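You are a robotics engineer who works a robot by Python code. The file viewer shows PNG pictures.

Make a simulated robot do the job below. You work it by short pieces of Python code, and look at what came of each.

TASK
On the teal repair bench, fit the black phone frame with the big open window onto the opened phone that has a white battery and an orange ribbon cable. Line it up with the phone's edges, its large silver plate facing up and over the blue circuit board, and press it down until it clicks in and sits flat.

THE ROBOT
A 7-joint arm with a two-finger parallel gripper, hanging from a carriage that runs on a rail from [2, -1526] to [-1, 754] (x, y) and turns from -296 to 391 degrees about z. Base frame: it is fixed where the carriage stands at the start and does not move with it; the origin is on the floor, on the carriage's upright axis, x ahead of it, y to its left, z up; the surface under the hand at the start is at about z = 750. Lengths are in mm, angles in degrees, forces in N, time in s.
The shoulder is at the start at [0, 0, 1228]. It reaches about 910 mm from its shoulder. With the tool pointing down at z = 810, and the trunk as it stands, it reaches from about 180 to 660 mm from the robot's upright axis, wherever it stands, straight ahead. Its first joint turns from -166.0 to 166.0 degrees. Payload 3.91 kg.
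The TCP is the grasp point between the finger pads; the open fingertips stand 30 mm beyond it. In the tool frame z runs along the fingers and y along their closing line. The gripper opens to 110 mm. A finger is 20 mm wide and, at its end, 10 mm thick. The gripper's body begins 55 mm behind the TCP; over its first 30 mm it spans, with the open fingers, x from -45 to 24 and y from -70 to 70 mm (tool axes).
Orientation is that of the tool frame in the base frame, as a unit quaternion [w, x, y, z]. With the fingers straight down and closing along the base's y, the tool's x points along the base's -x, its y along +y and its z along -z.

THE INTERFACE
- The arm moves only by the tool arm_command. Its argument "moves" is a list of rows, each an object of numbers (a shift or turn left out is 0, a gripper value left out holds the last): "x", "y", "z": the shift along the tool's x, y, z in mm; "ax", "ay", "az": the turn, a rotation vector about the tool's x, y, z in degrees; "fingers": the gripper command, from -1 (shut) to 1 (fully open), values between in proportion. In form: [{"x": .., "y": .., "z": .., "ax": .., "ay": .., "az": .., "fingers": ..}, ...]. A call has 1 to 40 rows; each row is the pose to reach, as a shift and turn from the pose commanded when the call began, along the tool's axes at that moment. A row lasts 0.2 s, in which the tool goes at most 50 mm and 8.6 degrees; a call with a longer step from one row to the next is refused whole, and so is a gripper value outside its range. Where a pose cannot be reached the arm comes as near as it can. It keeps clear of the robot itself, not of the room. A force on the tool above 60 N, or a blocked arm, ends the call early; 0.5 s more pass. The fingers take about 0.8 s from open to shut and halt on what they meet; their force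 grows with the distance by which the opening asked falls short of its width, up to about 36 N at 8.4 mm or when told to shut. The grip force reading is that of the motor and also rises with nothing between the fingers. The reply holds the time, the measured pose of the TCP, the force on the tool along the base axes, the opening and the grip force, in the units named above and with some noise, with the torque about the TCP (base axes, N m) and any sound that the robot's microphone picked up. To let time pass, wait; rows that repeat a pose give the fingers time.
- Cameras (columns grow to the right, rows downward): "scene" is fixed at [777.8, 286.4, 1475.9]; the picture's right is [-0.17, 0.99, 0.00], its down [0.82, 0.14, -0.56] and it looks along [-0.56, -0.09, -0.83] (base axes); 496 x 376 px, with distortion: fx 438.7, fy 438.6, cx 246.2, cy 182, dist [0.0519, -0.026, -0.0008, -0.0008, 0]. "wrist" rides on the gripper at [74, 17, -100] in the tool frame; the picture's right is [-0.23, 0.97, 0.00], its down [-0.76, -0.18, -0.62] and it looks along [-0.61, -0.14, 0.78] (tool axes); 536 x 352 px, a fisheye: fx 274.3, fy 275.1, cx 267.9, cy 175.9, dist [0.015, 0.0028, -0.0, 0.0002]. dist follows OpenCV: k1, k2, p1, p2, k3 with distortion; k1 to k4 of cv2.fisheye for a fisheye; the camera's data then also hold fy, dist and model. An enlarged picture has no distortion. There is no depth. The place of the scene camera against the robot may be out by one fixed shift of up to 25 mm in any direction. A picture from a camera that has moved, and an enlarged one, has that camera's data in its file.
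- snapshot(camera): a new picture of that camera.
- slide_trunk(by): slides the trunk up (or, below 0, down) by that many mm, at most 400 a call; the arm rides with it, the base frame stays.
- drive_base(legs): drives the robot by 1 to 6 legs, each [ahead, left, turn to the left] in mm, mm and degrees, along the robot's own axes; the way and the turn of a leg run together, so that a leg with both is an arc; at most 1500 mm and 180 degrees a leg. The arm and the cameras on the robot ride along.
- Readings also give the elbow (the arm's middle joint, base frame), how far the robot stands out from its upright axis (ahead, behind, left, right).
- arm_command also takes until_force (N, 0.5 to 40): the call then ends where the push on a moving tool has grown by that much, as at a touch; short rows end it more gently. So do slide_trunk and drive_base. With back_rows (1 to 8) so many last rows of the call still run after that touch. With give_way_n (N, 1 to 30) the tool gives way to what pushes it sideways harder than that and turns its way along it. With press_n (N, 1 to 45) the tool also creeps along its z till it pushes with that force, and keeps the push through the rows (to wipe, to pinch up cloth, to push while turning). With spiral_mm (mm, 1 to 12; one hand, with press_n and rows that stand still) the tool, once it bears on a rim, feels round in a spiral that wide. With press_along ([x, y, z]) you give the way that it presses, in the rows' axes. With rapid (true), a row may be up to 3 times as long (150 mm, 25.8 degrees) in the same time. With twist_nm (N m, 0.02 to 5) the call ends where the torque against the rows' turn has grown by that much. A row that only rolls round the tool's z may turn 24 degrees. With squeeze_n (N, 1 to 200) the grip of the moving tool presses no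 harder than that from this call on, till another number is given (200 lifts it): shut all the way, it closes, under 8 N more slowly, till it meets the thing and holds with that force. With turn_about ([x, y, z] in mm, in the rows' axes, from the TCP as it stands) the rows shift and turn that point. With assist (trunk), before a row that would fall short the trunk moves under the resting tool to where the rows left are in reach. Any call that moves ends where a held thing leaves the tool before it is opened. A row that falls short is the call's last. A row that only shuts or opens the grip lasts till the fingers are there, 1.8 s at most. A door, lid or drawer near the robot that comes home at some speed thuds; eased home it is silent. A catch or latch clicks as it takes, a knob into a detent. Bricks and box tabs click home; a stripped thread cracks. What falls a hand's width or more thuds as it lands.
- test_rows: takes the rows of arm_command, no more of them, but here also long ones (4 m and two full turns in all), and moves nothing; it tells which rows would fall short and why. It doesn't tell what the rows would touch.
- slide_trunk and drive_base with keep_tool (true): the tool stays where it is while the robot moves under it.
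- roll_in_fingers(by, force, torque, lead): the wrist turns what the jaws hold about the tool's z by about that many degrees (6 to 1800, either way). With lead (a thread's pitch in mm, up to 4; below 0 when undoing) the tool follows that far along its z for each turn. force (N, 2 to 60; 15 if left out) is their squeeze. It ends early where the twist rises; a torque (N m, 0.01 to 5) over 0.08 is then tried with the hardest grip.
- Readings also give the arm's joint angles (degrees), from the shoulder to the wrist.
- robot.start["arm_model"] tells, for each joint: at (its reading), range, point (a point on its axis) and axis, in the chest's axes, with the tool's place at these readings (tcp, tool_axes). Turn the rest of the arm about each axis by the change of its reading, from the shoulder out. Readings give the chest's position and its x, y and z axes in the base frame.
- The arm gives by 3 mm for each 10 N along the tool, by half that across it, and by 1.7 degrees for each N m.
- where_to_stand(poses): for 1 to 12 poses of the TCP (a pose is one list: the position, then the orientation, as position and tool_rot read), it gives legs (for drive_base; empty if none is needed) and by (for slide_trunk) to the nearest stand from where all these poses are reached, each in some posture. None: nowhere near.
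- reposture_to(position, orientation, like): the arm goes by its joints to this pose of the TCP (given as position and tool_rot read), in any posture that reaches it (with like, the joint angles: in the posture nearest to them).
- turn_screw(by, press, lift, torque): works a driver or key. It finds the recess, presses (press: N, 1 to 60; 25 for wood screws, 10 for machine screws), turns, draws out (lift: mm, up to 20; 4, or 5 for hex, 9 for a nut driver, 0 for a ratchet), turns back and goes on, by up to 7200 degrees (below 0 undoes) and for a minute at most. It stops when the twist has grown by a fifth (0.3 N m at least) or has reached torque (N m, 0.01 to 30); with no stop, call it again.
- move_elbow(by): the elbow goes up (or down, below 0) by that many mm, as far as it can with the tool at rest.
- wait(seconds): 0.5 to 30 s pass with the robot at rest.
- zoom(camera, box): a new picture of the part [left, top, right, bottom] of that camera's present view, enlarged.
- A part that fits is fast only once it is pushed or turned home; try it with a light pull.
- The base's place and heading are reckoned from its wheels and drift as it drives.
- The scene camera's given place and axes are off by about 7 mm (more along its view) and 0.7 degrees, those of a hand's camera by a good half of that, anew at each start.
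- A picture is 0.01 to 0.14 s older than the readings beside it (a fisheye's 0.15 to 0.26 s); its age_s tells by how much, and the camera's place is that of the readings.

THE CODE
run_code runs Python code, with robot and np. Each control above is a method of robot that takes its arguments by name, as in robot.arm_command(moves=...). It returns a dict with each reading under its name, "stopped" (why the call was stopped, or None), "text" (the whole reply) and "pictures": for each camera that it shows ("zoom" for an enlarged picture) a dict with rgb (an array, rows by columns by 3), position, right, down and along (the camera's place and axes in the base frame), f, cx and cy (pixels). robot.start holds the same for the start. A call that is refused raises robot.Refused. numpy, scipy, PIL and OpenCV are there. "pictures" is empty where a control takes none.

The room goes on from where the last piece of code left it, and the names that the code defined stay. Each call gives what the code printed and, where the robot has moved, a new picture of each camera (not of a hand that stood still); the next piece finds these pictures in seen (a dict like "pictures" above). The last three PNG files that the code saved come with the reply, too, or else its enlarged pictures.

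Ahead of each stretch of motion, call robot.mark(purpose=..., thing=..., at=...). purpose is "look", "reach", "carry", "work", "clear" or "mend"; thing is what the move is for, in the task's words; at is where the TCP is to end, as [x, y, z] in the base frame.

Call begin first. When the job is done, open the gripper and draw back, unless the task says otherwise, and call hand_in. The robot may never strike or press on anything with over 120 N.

Request:
begin()

```text
The code runs in /workdir/runs/start0.
time_s: 0.0
position: [313.8, 349.3, 977.4]
tool_rot: [0.0, 0.0, 1.0, 0.0]
contact_force: [0.6, -0.2, 0.4]
moment: [0.05, 0.02, 0.01]
grip_width: 109.9
gripper_force: 0.1
joint angles: [1.0, 58.5, -71.0, 107.8, 62.9, -115.2, 95.2]
elbow: [306.7, 30.5, 1051.6]
trunk travel left (down, up): [-150.0, 430.0]
robot x, y, heading: [2.8, -2.9, 0.1]
stands out: [398.0, 94.0, 421.0, 94.0]
chest position: [-0.5, 1.6, 1227.9]
chest axes: [[1.0, 0.0, 0.0], [0.0, 1.0, 0.0], [0.0, 0.0, 1.0]]
at 0 s; pictures: scene, wrist
```

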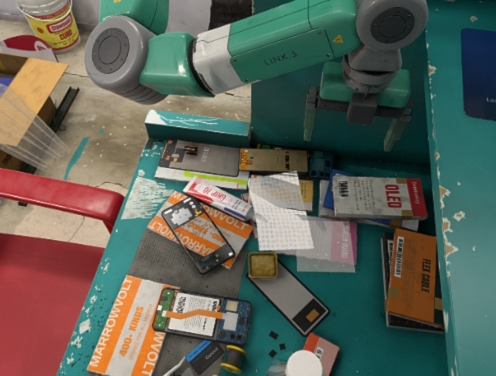

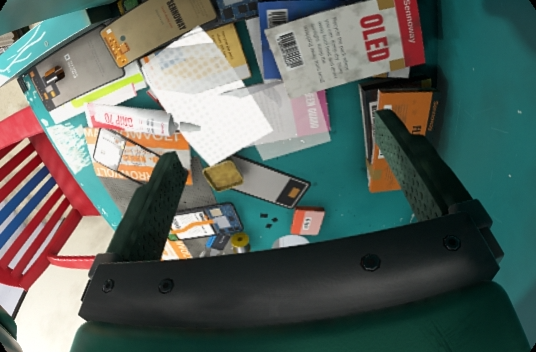

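```python
import os
from PIL import Image
print(os.getcwd())
print({k:v for k,v in robot.start.items() if k not in('pictures','text')})
for k,p in robot.start['pictures'].items():
    print(k,{a:b for a,b in p.items() if a!='rgb'})
def save(p,name,s=1):
    im=Image.fromarray(np.asarray(p['rgb']).astype(np.uint8))
    if s!=1: im=im.resize((int(im.width*s),int(im.height*s)),Image.LANCZOS)
    im.save(name)
z1=robot.zoom(camera='scene',box=[150,185,250,285])['pictures']['zoom']
z2=robot.zoom(camera='scene',box=[145,270,260,360])['pictures']['zoom']
z3=robot.zoom(camera='scene',box=[80,130,360,376])['pictures']['zoom']
for z in (z1,z2,z3): print(z['rgb'].shape,{a:b for a,b in z.items() if a!='rgb'})
save(z1,'a.png',2);save(z2,'b.png',2);save(z3,'c.png',2)
```

```text
/workdir/runs/start0
{'stopped': None, 'time_s': 0.0, 'position': [313.8, 349.3, 977.4], 'tool_rot': [0.0, 0.0, 1.0, 0.0], 'contact_force': [0.6, -0.2, 0.4], 'moment': [0.05, 0.02, 0.01], 'grip_width': 109.9, 'gripper_force': 0.1, 'joint angles': [1.0, 58.5, -71.0, 107.8, 62.9, -115.2, 95.2], 'elbow': [306.7, 30.5, 1051.6], 'trunk travel left (down, up)': [-150.0, 430.0], 'robot x, y, heading': [2.8, -2.9, 0.1], 'stands out': [398.0, 94.0, 421.0, 94.0], 'chest position': [-0.5, 1.6, 1227.9], 'chest axes': [[1.0, 0.0, 0.0], [0.0, 1.0, 0.0], [0.0, 0.0, 1.0]], 'arm_model': {'at': [1.05, 58.5, -70.99, 107.85, 62.9, -115.16, 95.21], 'range': [[-164.0, 164.0], [-66.0, 124.0], [-147.0, 147.0], [2.0, 147.0], [-164.0, 164.0], [-115.0, 115.0], [-172.0, 172.0]], 'point': [[0.0, 0.0, 102.8], [0.0, 0.0, 0.0], [90.9, -1.7, -55.7], [310.2, 29.8, -175.4], [333.6, 139.5, -144.1], [314.2, 350.6, -44.6], [314.3, 350.6, -114.6]], 'axis': [[0.0, 0.0, -1.0], [-0.0183, -0.9998, 0.0], [0.8525, -0.0156, -0.5225], [0.488, -0.3347, 0.8061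], [-0.0829, 0.9016, 0.4245], [0.9958, 0.0914, 0.0002], [0.0003, -0.0008, -1.0]], 'slides': [False, False, False, False, False, False, False], 'tcp': [314.3, 350.4, -249.6], 'tool_axes': [[-1.0, -0.0006, -0.0003], [-0.0006, 1.0, -0.0008], [0.0003, -0.0008, -1.0]]}}
scene {'position': array([ 777.8,  286.4, 1475.9]), 'right': array([-0.1651,  0.9863,  0.    ]), 'down': array([ 0.8152,  0.1364, -0.5629]), 'along': array([-0.5552, -0.0929, -0.8265]), 'f': 438.7, 'cx': 246.2, 'cy': 182.0, 'fy': 438.6, 'dist': array([ 0.0519, -0.026 , -0.0008, -0.0008,  0.    ]), 'model': 'radial', 'age_s': 0.089}
wrist {'position': array([ 240.1,  368.1, 1077.9]), 'right': array([ 2.282e-01,  9.736e-01, -5.000e-04]), 'down': array([ 0.7617, -0.1782,  0.623 ]), 'along': array([ 0.6064, -0.1425, -0.7823]), 'f': 274.3, 'cx': 267.9, 'cy': 175.9, 'fy': 275.1, 'dist': array([ 0.015 ,  0.0028, -0.    ,  0.0002]), 'model': 'fisheye', 'age_s': 0.219}
(375, 496, 3) {'position': array([ 777.8,  286.4, 1475.9]), 'right': array([-0.1651,  0.9863,  0.    ]), 'down': array([ 0.8152,  0.1364, -0.5629]), 'along': array([-0.5552, -0.0929, -0.8265]), 'f': 1650.2, 'cx': 421.3, 'cy': -11.5, 'age_s': 0.089}
(375, 496, 3) {'position': array([ 777.8,  286.4, 1475.9]), 'right': array([-0.1651,  0.9863,  0.    ]), 'down': array([ 0.8152,  0.1364, -0.5629]), 'along': array([-0.5552, -0.0929, -0.8265]), 'f': 1846.1, 'cx': 430.8, 'cy': -369.1, 'age_s': 0.089}
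(375, 496, 3) {'position': array([ 777.8,  286.4, 1475.9]), 'right': array([-0.1651,  0.9863,  0.    ]), 'down': array([ 0.8152,  0.1364, -0.5629]), 'along': array([-0.5552, -0.0929, -0.8265]), 'f': 673.4, 'cx': 287.3, 'cy': 79.6, 'age_s': 0.089}
at 0 s; pictures: a.png, b.png, c.png
```

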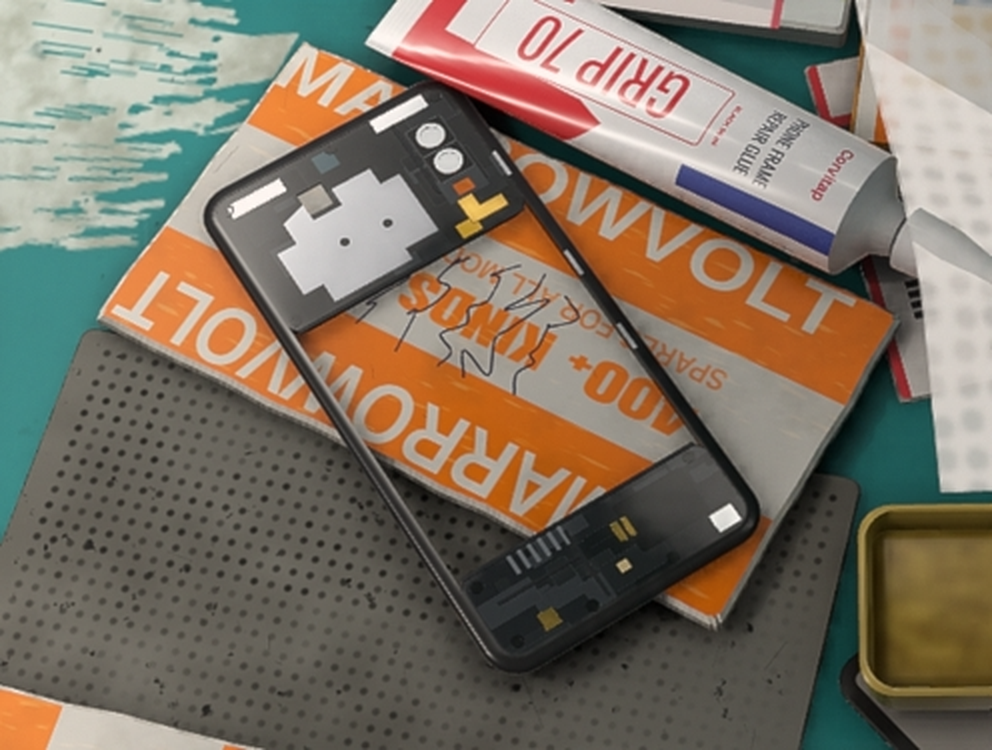

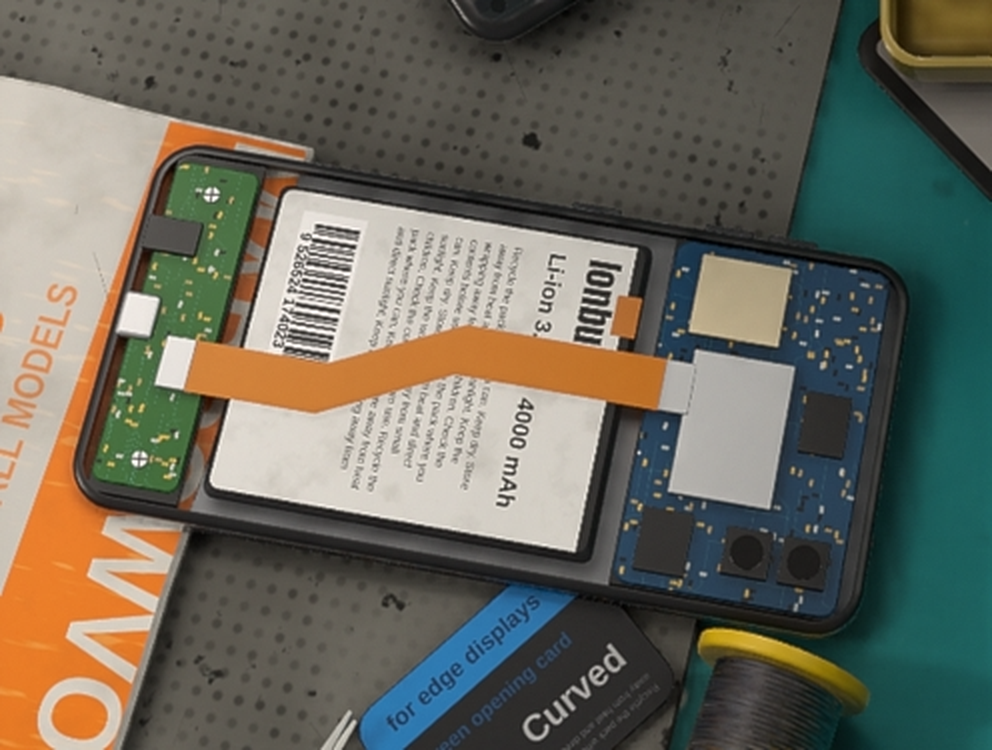

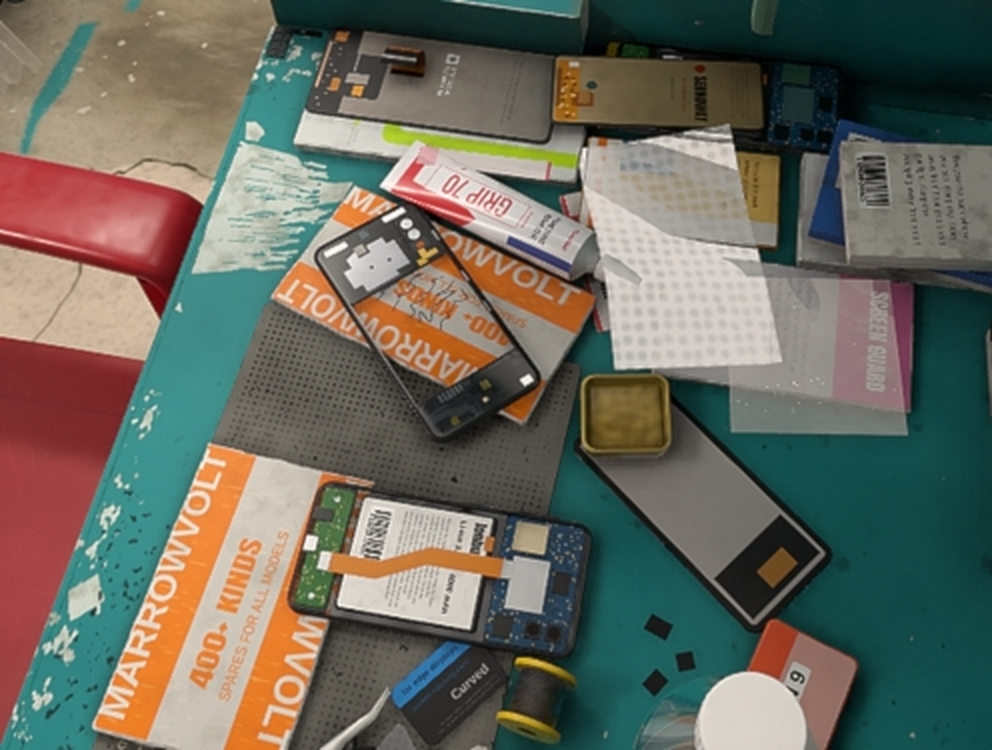

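```python
w1=robot.zoom(camera='wrist',box=[80,110,190,200])['pictures']['zoom']
w2=robot.zoom(camera='wrist',box=[155,185,265,265])['pictures']['zoom']
for z in (w1,w2): print(z['rgb'].shape,{a:b for a,b in z.items() if a!='rgb'})
save(w1,'a.png',2);save(w2,'b.png',2)
save(robot.start['pictures']['scene'],'c.png',2)
def ray(p,u,v):
    d=np.array(p['along'])+np.array(p['right'])*(u-p['cx'])/p['f']+np.array(p['down'])*(v-p['cy'])/p.get('fy',p['f'])
    return np.array(p['position'],float),d/np.linalg.norm(d)
def hit(p,u,v,z):
    o,d=ray(p,u,v); return o+d*(z-o[2])/d[2]
def proj(p,X):
    d=np.atleast_2d(X)-p['position']
    a=d@p['along']
    return np.stack([p['cx']+p['f']*(d@p['right'])/a,p['cy']+p.get('fy',p['f'])*(d@p['down'])/a],-1)
for nm,p,pts in (('frame',z1,[(195,203),(443,73),(775,525),(503,680)]),('phone',z2,[(165,138),(915,258),(858,630),(65,495)])):
    P=[hit(p,u/2,v/2,758) for u,v in pts]
    print(nm,np.round(P,1),[round(np.linalg.norm(P[i]-P[(i+1)%4]),1) for i in range(4)],np.mean(P,0))
```

```text
(536, 536, 3) {'position': array([ 240.1,  368.1, 1077.9]), 'right': array([ 2.282e-01,  9.736e-01, -5.000e-04]), 'down': array([ 0.7617, -0.1782,  0.623 ]), 'along': array([ 0.6064, -0.1425, -0.7823]), 'f': 1001.5, 'cx': 828.1, 'cy': 360.7, 'age_s': 0.219}
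(536, 536, 3) {'position': array([ 240.1,  368.1, 1077.9]), 'right': array([ 2.282e-01,  9.736e-01, -5.000e-04]), 'down': array([ 0.7617, -0.1782,  0.623 ]), 'along': array([ 0.6064, -0.1425, -0.7823]), 'f': 1215.4, 'cx': 548.8, 'cy': 31.8, 'age_s': 0.219}
frame [[390.3  56.4 758. ]
 [342.1 108.9 758. ]
 [452.8 215.8 758. ]
 [501.3 161.  758. ]] [np.float64(71.2), np.float64(153.8), np.float64(73.2), np.float64(152.5)] [421.61423483 135.54607485 758.        ]
phone [[530.6 102.  758. ]
 [530.1 255.7 758. ]
 [602.4 256.4 758. ]
 [602.8 102.3 758. ]] [np.float64(153.7), np.float64(72.3), np.float64(154.0), np.float64(72.2)] [566.4533527  179.09349133 758.        ]
at 0 s; pictures: a.png, b.png, c.png
```

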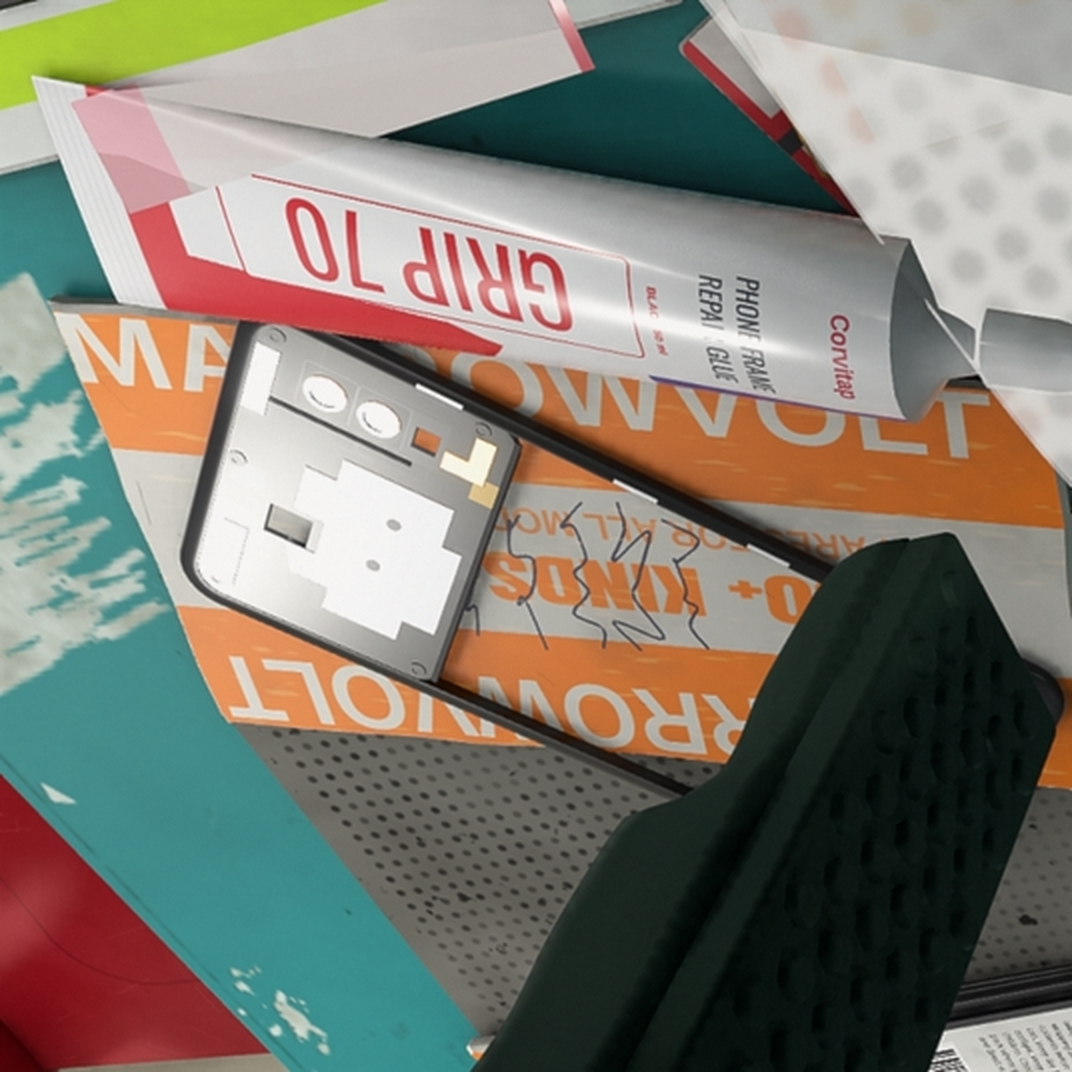

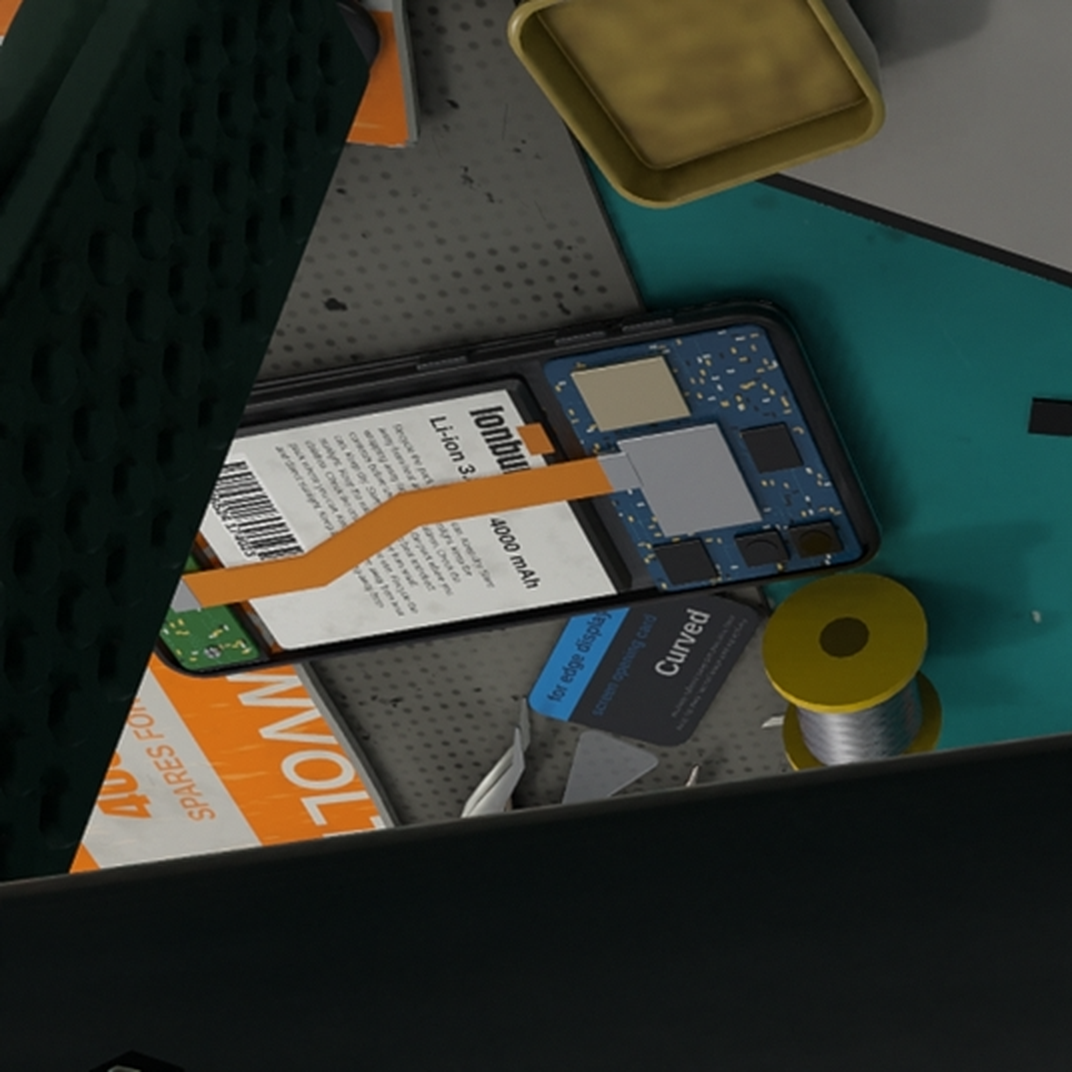

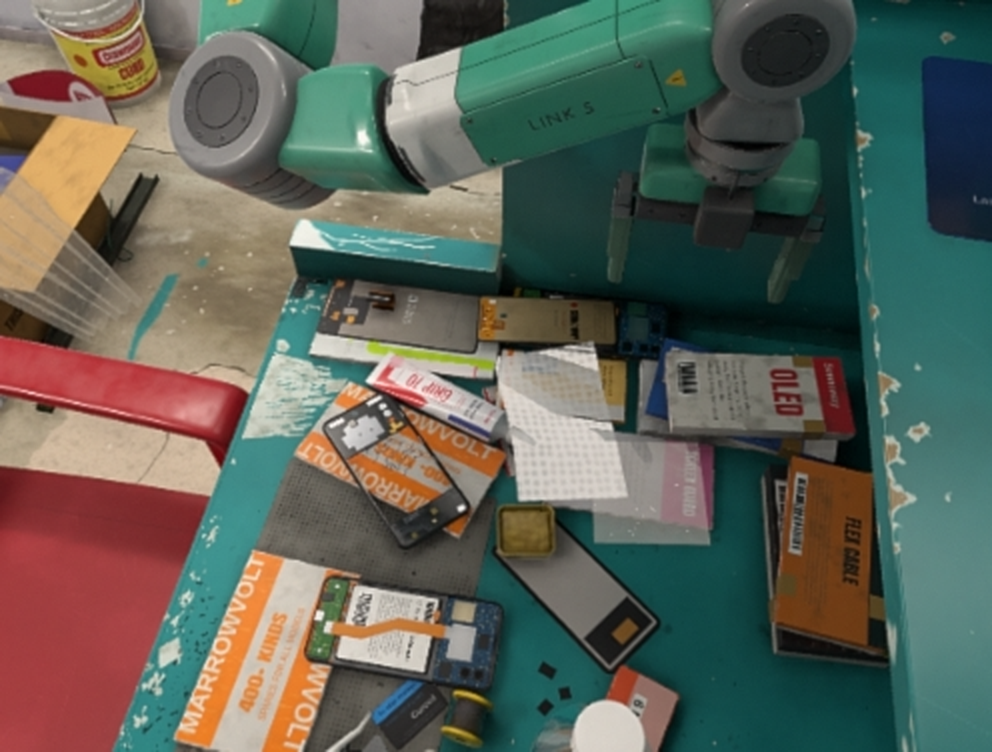

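```python
def tri(obs):
    A=np.zeros((3,3));b=np.zeros(3);R=[]
    for p,u,v in obs:
        o,d=ray(p,u,v);M=np.eye(3)-np.outer(d,d);A+=M;b+=M@o;R.append((o,M))
    X=np.linalg.solve(A,b)
    return X,[np.round(M@(o-X),1) for o,M in R]
h=lambda u:(u+0.5)/2-0.5
F=[((345,242),(374,565)),((387,223),(394,524)),((430,135),(324,392)),((448,160),(378,419)),((98,318),(228,720)),((304,43),(52,303))]
for a,b in F:
    X,r=tri([(z1,h(a[0]),h(a[1])),(w1,h(b[0]),h(b[1]))]);print(np.round(X,1),r)
P=[((746,551),(762,548)),((805,561),(817,540)),((795,366),(720,423)),((770,509),(763,519)),((668,491),(665,537)),((139,459),(212,652)),((704,254),(571,373)),((795,266),(662,356)),((576,552),(615,594))]
for a,b in P:
    X,r=tri([(z2,h(a[0]),h(a[1])),(w2,h(b[0]),h(b[1]))]);print(np.round(X,1),r)
zs=[robot.zoom(camera='scene',box=b)['pictures']['zoom'] for b in ([155,190,215,235],[180,232,240,277],[205,290,265,350])]
for z,n in zip(zs,'abc'): save(z,n+'.png',2); print(z['f'])
```

```text
[393.2  91.9 764. ] [array([ 3.2,  5.1, -3.1]), array([-3.2, -5.1,  3.1])]
[386.1 100.9 763.8] [array([ 3.2,  5.1, -3. ]), array([-3.2, -5.1,  3. ])]
[359.1 105.5 763.7] [array([ 3.2,  5. , -3.1]), array([-3.2, -5. ,  3.1])]
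[365.9 111.7 764. ] [array([ 3.2,  5.1, -3. ]), array([-3.2, -5.1,  3. ])]
[421.6  36.3 759.8] [array([ 3.4,  4.9, -3.3]), array([-3.4, -4.9,  3.3])]
[334.6  66.2 759.3] [array([ 3.1,  4.2, -3.2]), array([-3.1, -4.2,  3.2])]
[590.  225.7 761.7] [array([ 2.1,  7.3, -1.1]), array([-2.1, -7.3,  1.1])]
[590.2 237.  761.8] [array([ 2.1,  7.4, -1. ]), array([-2.1, -7.4,  1. ])]
[553.9 229.  761.9] [array([ 2.1,  7. , -1.2]), array([-2.1, -7. ,  1.2])]
[581.6 228.8 761.9] [array([ 2.2,  7.4, -1.1]), array([-2.2, -7.4,  1.1])]
[581.4 209.  762.7] [array([ 2.4,  7.4, -1.4]), array([-2.4, -7.4,  1.4])]
[591.7 108.5 764.3] [array([ 3. ,  6.8, -2.4]), array([-3. , -6.8,  2.4])]
[534.6 207.2 762.3] [array([ 2.5,  7.2, -1.5]), array([-2.5, -7.2,  1.5])]
[534.2 225.2 762.4] [array([ 2.4,  7.4, -1.4]), array([-2.4, -7.4,  1.4])]
[595.3 193.8 762.8] [array([ 2.5,  7.6, -1.5]), array([-2.5, -7.6,  1.5])]
3639.1
3629.1
2775.5
at 0 s; pictures: a.png, b.png, c.png
```

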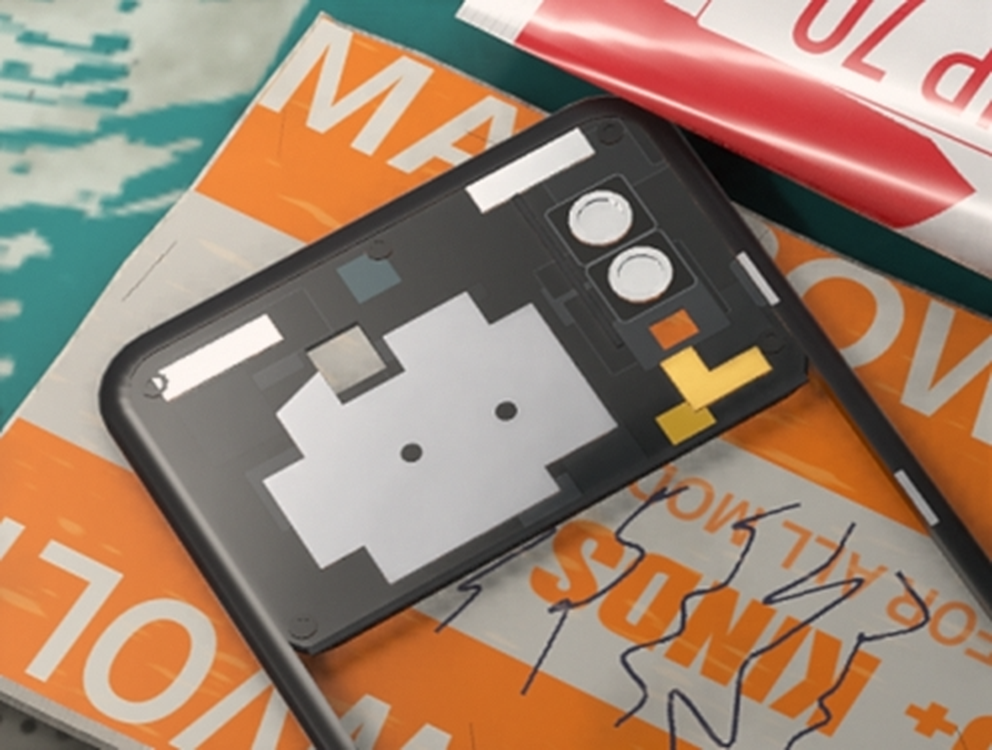

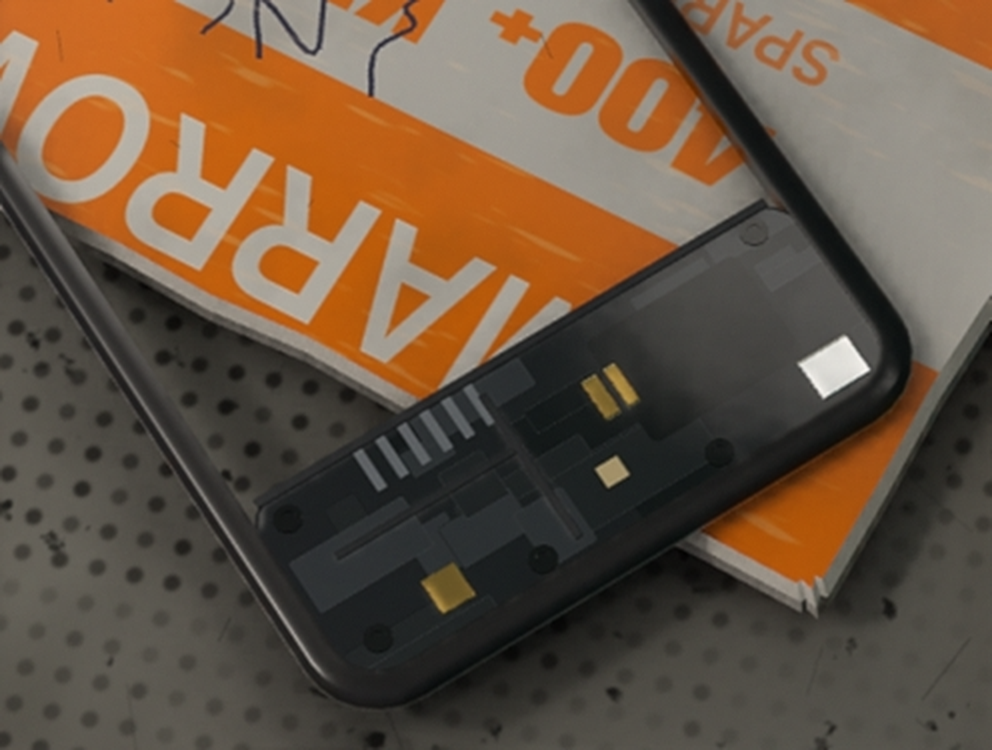

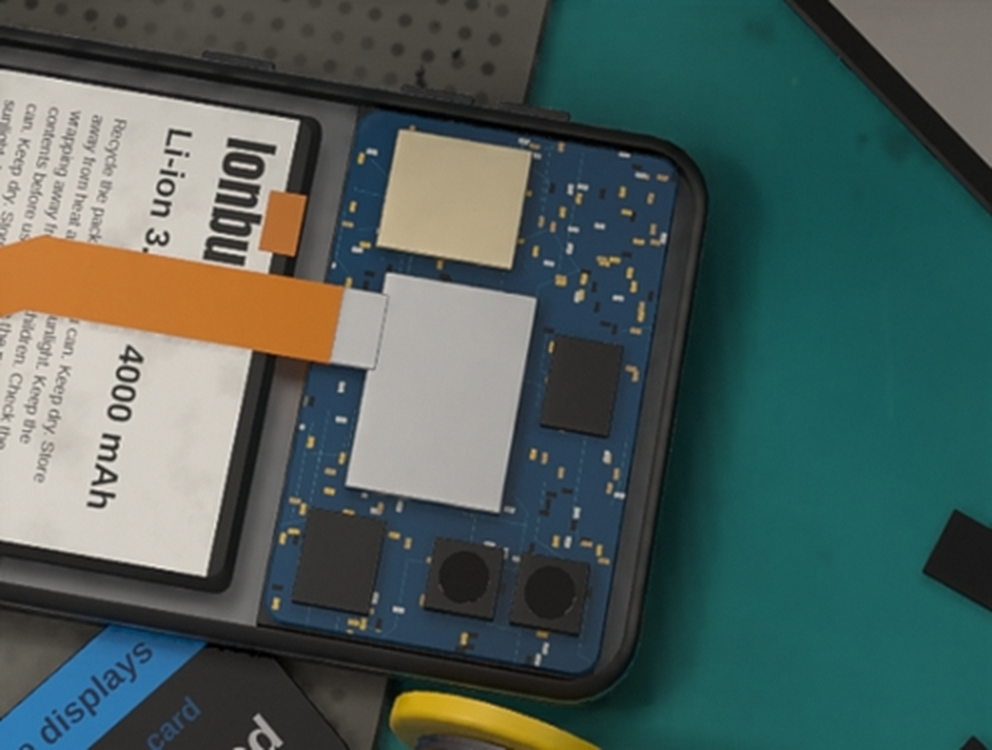

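```python
g0=robot.zoom(camera='scene',box=[295,70,425,165])['pictures']['zoom'];save(g0,'a.png',2)
gw1=robot.zoom(camera='wrist',box=[130,135,210,215])['pictures']['zoom'];save(gw1,'b.png',2)
gw2=robot.zoom(camera='wrist',box=[360,95,440,175])['pictures']['zoom'];save(gw2,'c.png',2)
T0=np.array(robot.start['position'])
for sy in(-1,1):
  for yy in (55,65):
    for sx in(-1,1):
        X=T0+[10*sx,yy*sy,-30]
        print(X,np.round(proj(g0,X)*2),np.round(proj(gw1 if sy<0 else gw2,X)*2))
from scipy.spatial.transform import Rotation as Rot
def Rdown(head):
    a=np.radians(head);x=np.array([np.cos(a),np.sin(a),0]);z=np.array([0,0,-1.]);return np.stack([x,np.cross(z,x),z],1)
def q2R(q): return Rot.from_quat([q[1],q[2],q[3],q[0]]).as_matrix()
def R2q(R):
    q=Rot.from_matrix(R).as_quat();return [q[3],q[0],q[1],q[2]]
cmdP=T0.copy();cmdR=q2R(robot.start['tool_rot'])
def row(P,R,f=None):
    s=cmdR.T@(np.array(P)-cmdP);rv=np.degrees(Rot.from_matrix(cmdR.T@R).as_rotvec())
    d=dict(x=s[0],y=s[1],z=s[2],ax=rv[0],ay=rv[1],az=rv[2])
    if f is not None:d['fingers']=f
    return {k:float(v) for k,v in d.items()}
r=robot.test_rows(moves=[row([420,125,860],Rdown(224)),row([420,125,790],Rdown(224)),row([420,125,850],Rdown(224)),row([490,145,850],Rdown(157)),row([565,165,850],Rdown(90)),row([565,165,790],Rdown(90))])
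print(r['text'])
```

```text
[303.8 294.3 947.4] [[ 41. 445.]] [[549. 135.]]
[323.8 294.3 947.4] [[ 31. 518.]] [[727. 462.]]
[303.8 284.3 947.4] [[ -7. 439.]] [[358. 176.]]
[323.8 284.3 947.4] [[-17. 512.]] [[548. 497.]]
[303.8 404.3 947.4] [[579. 512.]] [[ 52. 228.]]
[323.8 404.3 947.4] [[578. 587.]] [[ 54. 572.]]
[303.8 414.3 947.4] [[628. 518.]] [[260. 184.]]
[323.8 414.3 947.4] [[628. 594.]] [[244. 535.]]
every row is in reach
at 0 s; pictures: scene, wrist, a.png, b.png, c.png
```

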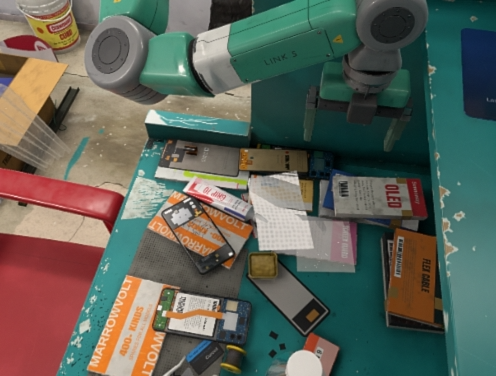

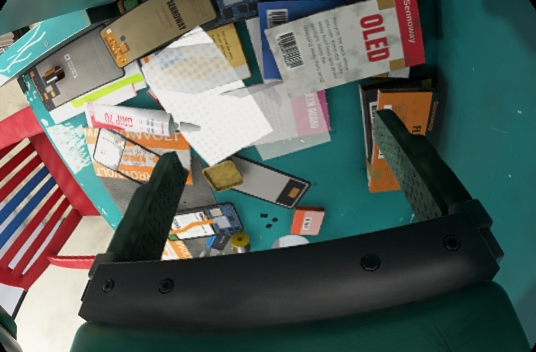

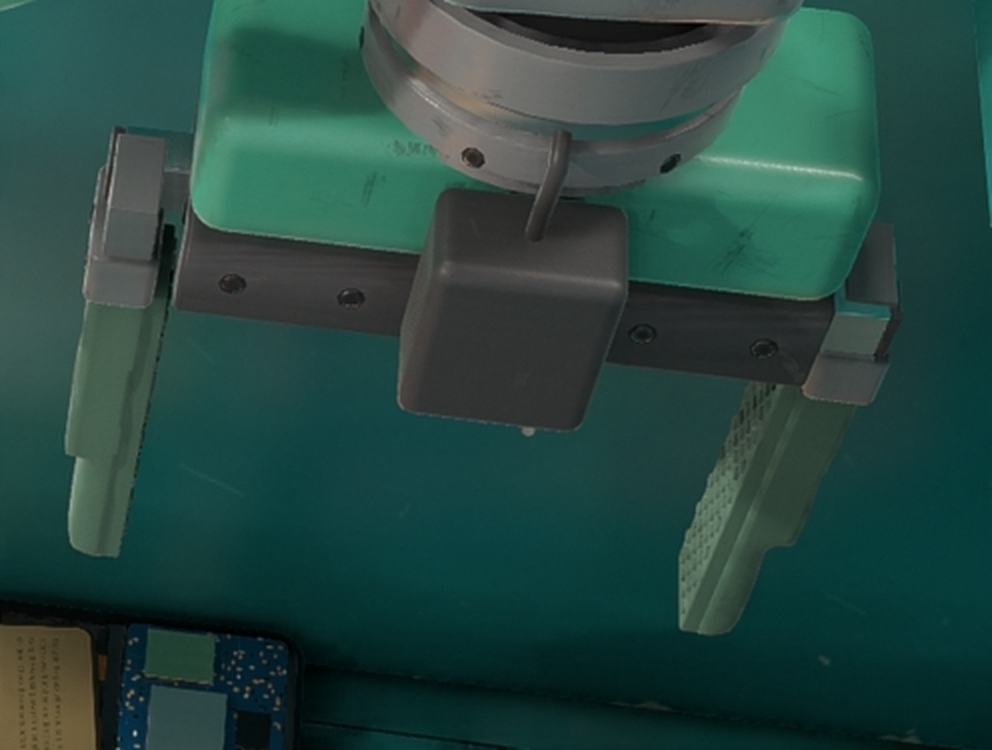

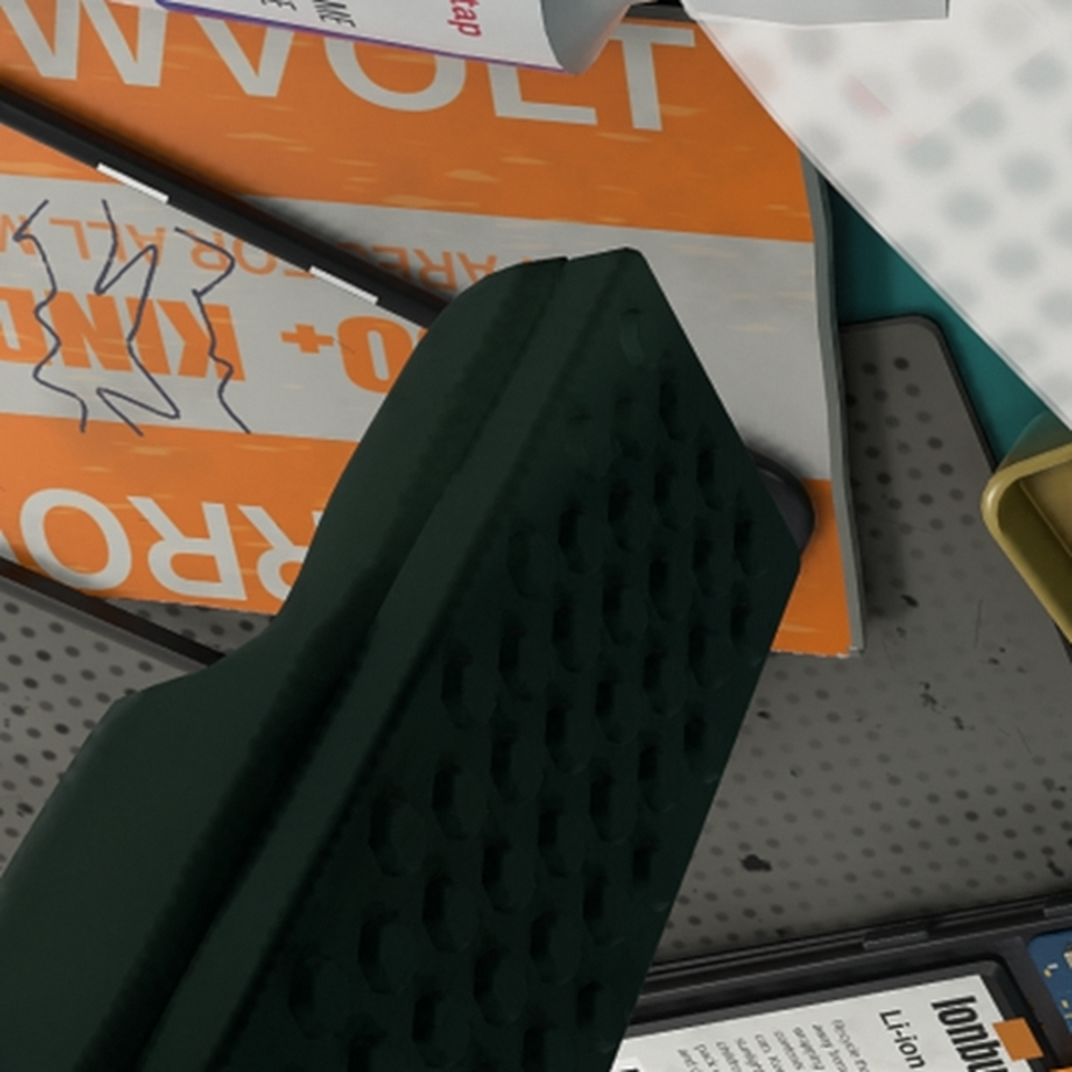

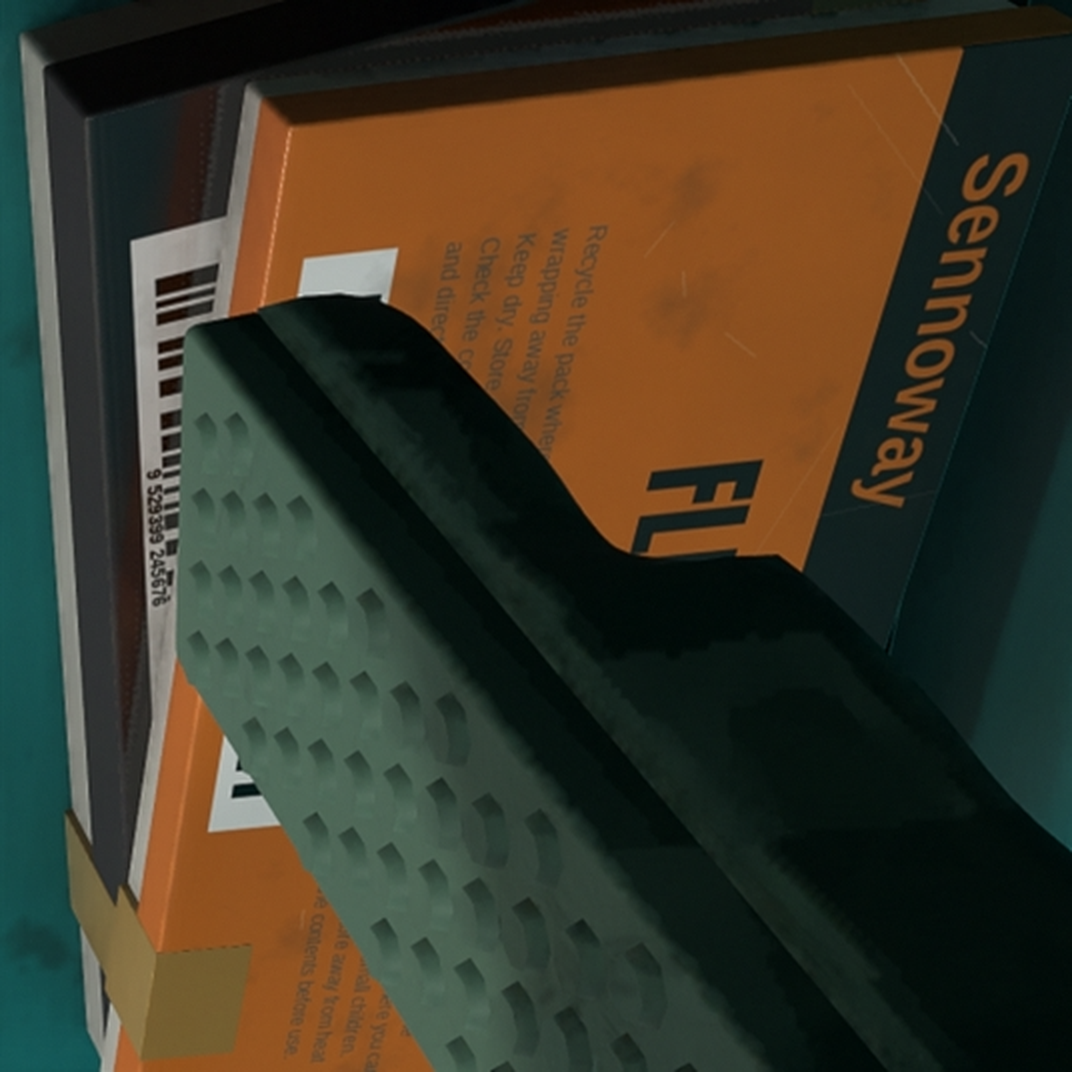

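```python
for i in range(3):
    s=robot.snapshot(camera='wrist');print({k:v for k,v in s.items() if k not in('pictures',)}, s['pictures']['wrist']['position'],s['pictures']['wrist']['right'])
from scipy.optimize import least_squares
import cv2
def camR(p): 
    M=np.stack([p['right'],p['down'],p['along']],1);U,_,V=np.linalg.svd(M);return U@V
def corr(p,c):
    R=camR(p);q=dict(p);q['position']=np.array(p['position'])+R@c[:3]
    R2=R@Rot.from_rotvec(np.radians(c[3:6])).as_matrix()
    q['right'],q['down'],q['along']=R2.T;return q
def res(x):
    cs,cw=x[:6],x[6:12];hw=x[12];r=[]
    for (pa,pb,L) in((z1,w1,F),(z2,w2,P)):
        for a,b in L:
            X,e=tri([(corr(pa,cs),h(a[0]),h(a[1])),(corr(pb,cw),h(b[0]),h(b[1]))])
            o,d=ray(corr(pa,cs),h(a[0]),h(a[1]));r+=list(np.cross(X-o,d)/0.2)
    for p,c,X,uv in((gw1,cw,[-hw,-55,-30],(637,249)),(gw1,cw,[hw,-55,-30],(803,553)),(gw2,cw,[-hw,55,-30],(185,331)),(gw2,cw,[hw,55,-30],(177,662)),(g0,cs,[hw,-55,-30],(119,556)),(g0,cs,[hw,55,-30],(680,629)),(g0,cs,[-hw,55,-30],(680,556))):
        o,d=ray(corr(p,c),h(uv[0]),h(uv[1]));r+=list(np.cross(T0+X-o,d)/0.5)
    r+=list(cs[:3]/15)+list(cs[3:]/0.6)+list(cw[:3]/3)+list(cw[3:]/0.35)+[(hw-10)/1]
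    return np.array(r)
sol=least_squares(res,np.r_[np.zeros(12),10]);print(np.round(sol.x,2),sol.cost)
cs,cw=sol.x[:6],sol.x[6:12]
for (pa,pb,L) in((z1,w1,F),(z2,w2,P)):
    for a,b in L:
        X,e=tri([(corr(pa,cs),h(a[0]),h(a[1])),(corr(pb,cw),h(b[0]),h(b[1]))]);print(np.round(X,1),e[0])
```

```text
{'stopped': None, 'text': 'taken', 'taken': ''} [ 240.1  368.1 1077.9] [ 2.282e-01  9.736e-01 -5.000e-04]
{'stopped': None, 'text': 'taken', 'taken': ''} [ 240.1  368.1 1077.9] [ 2.282e-01  9.736e-01 -5.000e-04]
{'stopped': None, 'text': 'taken', 'taken': ''} [ 240.1  368.1 1077.9] [ 2.282e-01  9.736e-01 -5.000e-04]
[-1.501e+01 -1.273e+01  1.570e+01 -2.600e-01 -4.000e-02 -1.000e-02
 -4.830e+00 -4.600e+00  3.360e+00  2.900e-01 -9.000e-02 -2.700e-01
  9.430e+00] 8.981865713266854
[386.9  81.  760.5] [-0. -0.  0.]
[379.8  89.8 760.2] [-0. -0.  0.]
[352.9  94.1 759.7] [ 0.  0. -0.]
[359.6 100.4 760.2] [-0. -0.  0.]
[415.3  25.7 756.6] [ 0.  0. -0.]
[328.6  54.5 754.9] [-0.  -0.1  0. ]
[580.1 215.6 759.1] [-0.  -0.1  0. ]
[580.1 226.9 759.3] [-0.  -0.1  0. ]
[544.4 218.8 759.6] [-0.1 -0.3  0. ]
[571.8 218.6 759.4] [-0. -0.  0.]
[571.9 198.9 760.1] [ 0.   0.1 -0. ]
[583.1  98.9 761.8] [-0. -0.  0.]
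[525.6 197.  759.9] [ 0.  0. -0.]
[525.1 214.9 760.1] [ 0.1  0.2 -0. ]
[585.7 183.9 760.2] [ 0.1  0.3 -0.1]
at 0 s; pictures: none, as the robot has not moved
```

```python
def ortho(p,c,head,L,W,z,s=5):
    # picture right = heading direction, picture up = 90 deg left of it
    a=np.radians(head);e1=np.array([np.cos(a),np.sin(a),0]);e2=np.array([-np.sin(a),np.cos(a),0])
    U,V=np.meshgrid(np.arange(int(L*s))/s-L/2,W/2-np.arange(int(W*s))/s)
    X=np.array([c[0],c[1],z])+U[...,None]*e1+V[...,None]*e2
    uv=proj(p,X.reshape(-1,3)).reshape(U.shape+(2,)).astype(np.float32)
    return cv2.remap(np.asarray(p['rgb']).astype(np.uint8),uv[...,0],uv[...,1],cv2.INTER_CUBIC)
def grid(im,s=5,step=10):
    im=im.copy();H,W=im.shape[:2];o=im.copy()
    for k in range(-30,31):
        c=(0,255,255) if k else (255,0,255)
        cv2.line(o,(int(W/2+k*step*s),0),(int(W/2+k*step*s),H),c,1);cv2.line(o,(0,int(H/2+k*step*s)),(W,int(H/2+k*step*s)),c,1)
    return cv2.addWeighted(im,.65,o,.35,0)
for nm,p,pts in (('frame',z1,[(195,203),(443,73),(775,525),(503,680)]),('phone',z2,[(165,138),(915,258),(858,630),(65,495)])):
    Q=np.array([hit(corr(p,cs),u/2,v/2,758.5) for u,v in pts]);print(nm,np.round(Q,1),Q.mean(0))
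    if nm=='frame':fc=Q.mean(0)
    else:pc=Q.mean(0)
Image.fromarray(grid(ortho(corr(z1,cs),fc,224,200,150,758.5))).save('a.png')
Image.fromarray(grid(ortho(corr(z2,cs),pc,90,200,150,758.5))).save('b.png')
Image.fromarray(grid(ortho(corr(w1,cw),fc,224,200,150,758.5))).save('c.png')
```

```text
frame [[381.3  41.  758.5]
 [333.8  93.  758.5]
 [442.9 198.6 758.5]
 [490.8 144.4 758.5]] [412.20732549 119.24414814 758.5       ]
phone [[519.8  86.  758.5]
 [519.2 238.1 758.5]
 [590.7 238.8 758.5]
 [591.2  86.3 758.5]] [555.21724497 162.27173857 758.5       ]
at 0 s; pictures: a.png, b.png, c.png
```

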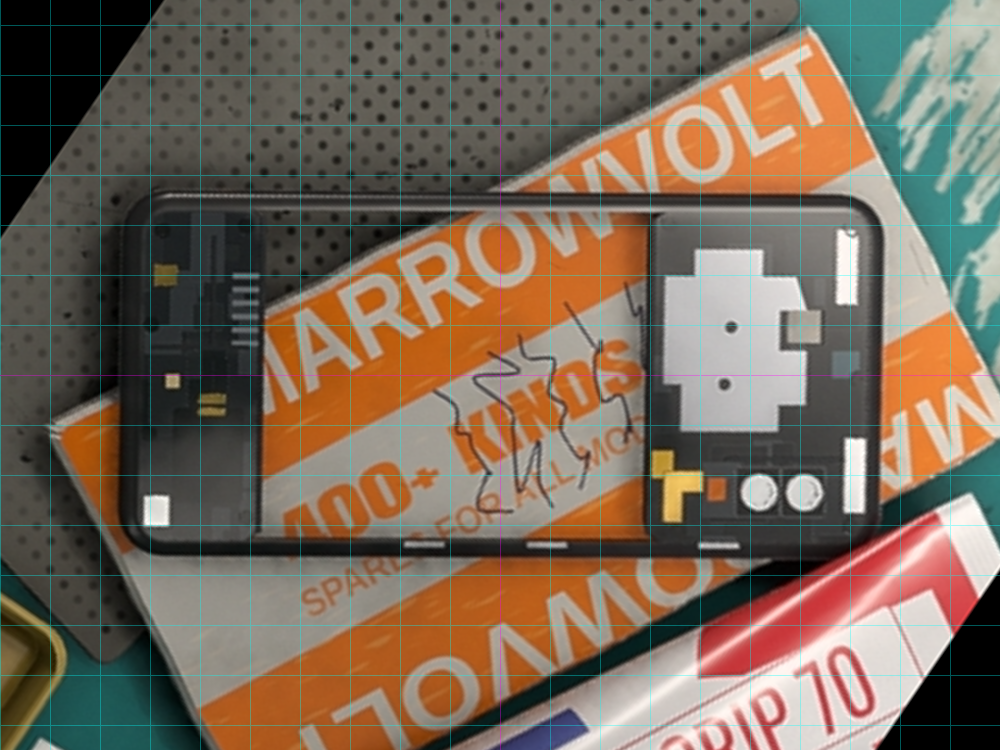

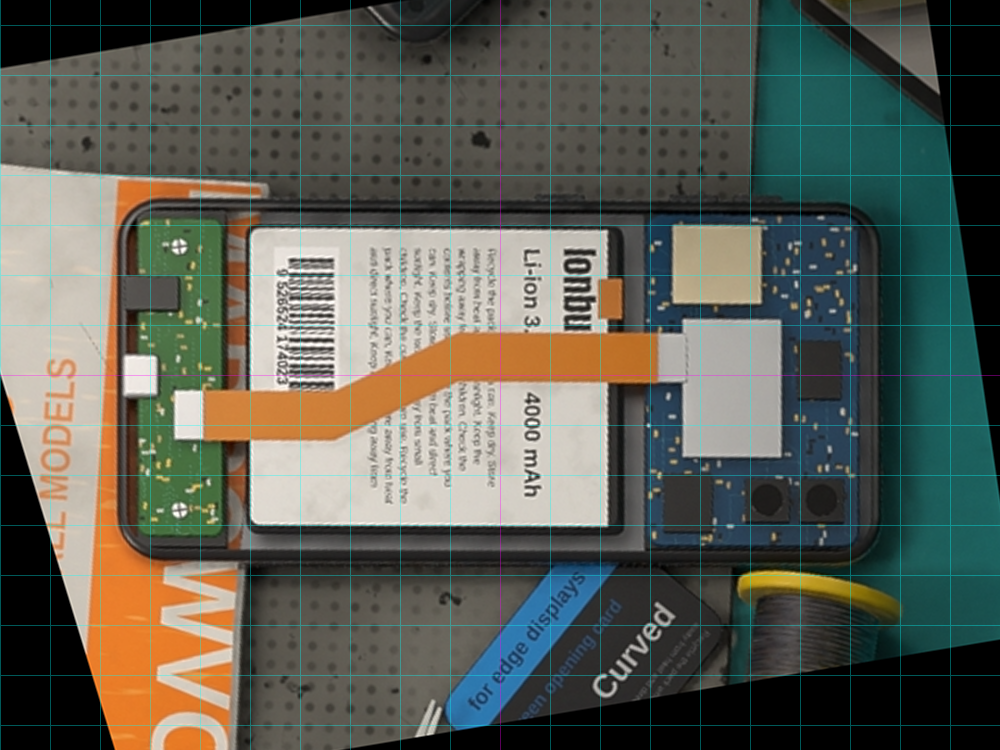

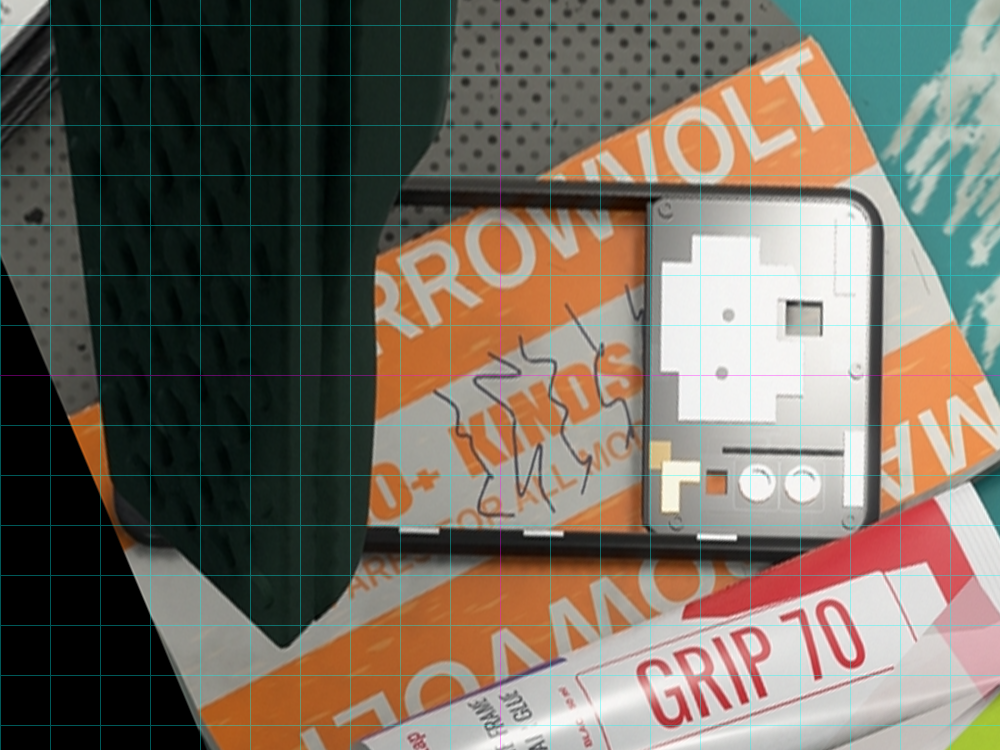

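```python
from scipy.spatial.transform import Slerp
log=[]
def fw(w): return 2*w/110-1
def show(r):
    print({k:r.get(k) for k in('stopped','time_s','position','tool_rot','contact_force','moment','grip_width','gripper_force','joint angles','elbow')})
    ex={k:v for k,v in r.items() if k not in robot.start and k!='text'}
    if ex:print(ex)
def run(poses,**kw):
    global cmdP,cmdR
    r=robot.arm_command(moves=[row(*p) for p in poses],**kw)
    if r['stopped'] is None and 'press_n' not in kw: cmdP=np.array(poses[-1][0],float);cmdR=poses[-1][1]
    else: cmdP=np.array(r['position'],float);cmdR=poses[-1][1]
    log.append(r);show(r);return r
def ease(t): return t*t*(3-2*t)
e1=np.array([np.cos(np.radians(223.8)),np.sin(np.radians(223.8)),0])
G=fc+4*e1
A=cmdP.copy();B=np.array([G[0],G[1],845.]);C=np.array([G[0]-10,G[1]+20,950.])
n=12;poses=[]
for i in range(1,n+1):
    t=ease(i/n);poses.append(((1-t)**2*A+2*t*(1-t)*C+t*t*B,Rdown(180+43.8*t),fw(110-22*t)))
print([round(np.linalg.norm(poses[i+1][0]-poses[i][0]),1) for i in range(n-1)])
robot.mark(purpose='reach',thing='black phone frame',at=[float(v) for v in B])
r1=run(poses)
```

```text
[np.float64(24.1), np.float64(34.3), np.float64(39.4), np.float64(40.1), np.float64(37.6), np.float64(33.1), np.float64(27.9), np.float64(22.7), np.float64(17.5), np.float64(11.6), np.float64(4.2)]
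{'stopped': None, 'time_s': 3.0, 'position': [409.6, 117.9, 845.7], 'tool_rot': [-0.001, -0.373, 0.928, 0.001], 'contact_force': [-0.4, 0.0, 0.2], 'moment': [-0.03, -0.01, -0.03], 'grip_width': 87.8, 'gripper_force': 0.1, 'joint angles': [42.1, 70.7, -104.2, 110.1, 67.1, -84.1, 27.9], 'elbow': [272.5, -193.9, 1103.8]}
{"joints allow a turn about the tool's z of": [170.0, -200.0]}
at 3 s; pictures: scene, wrist
```

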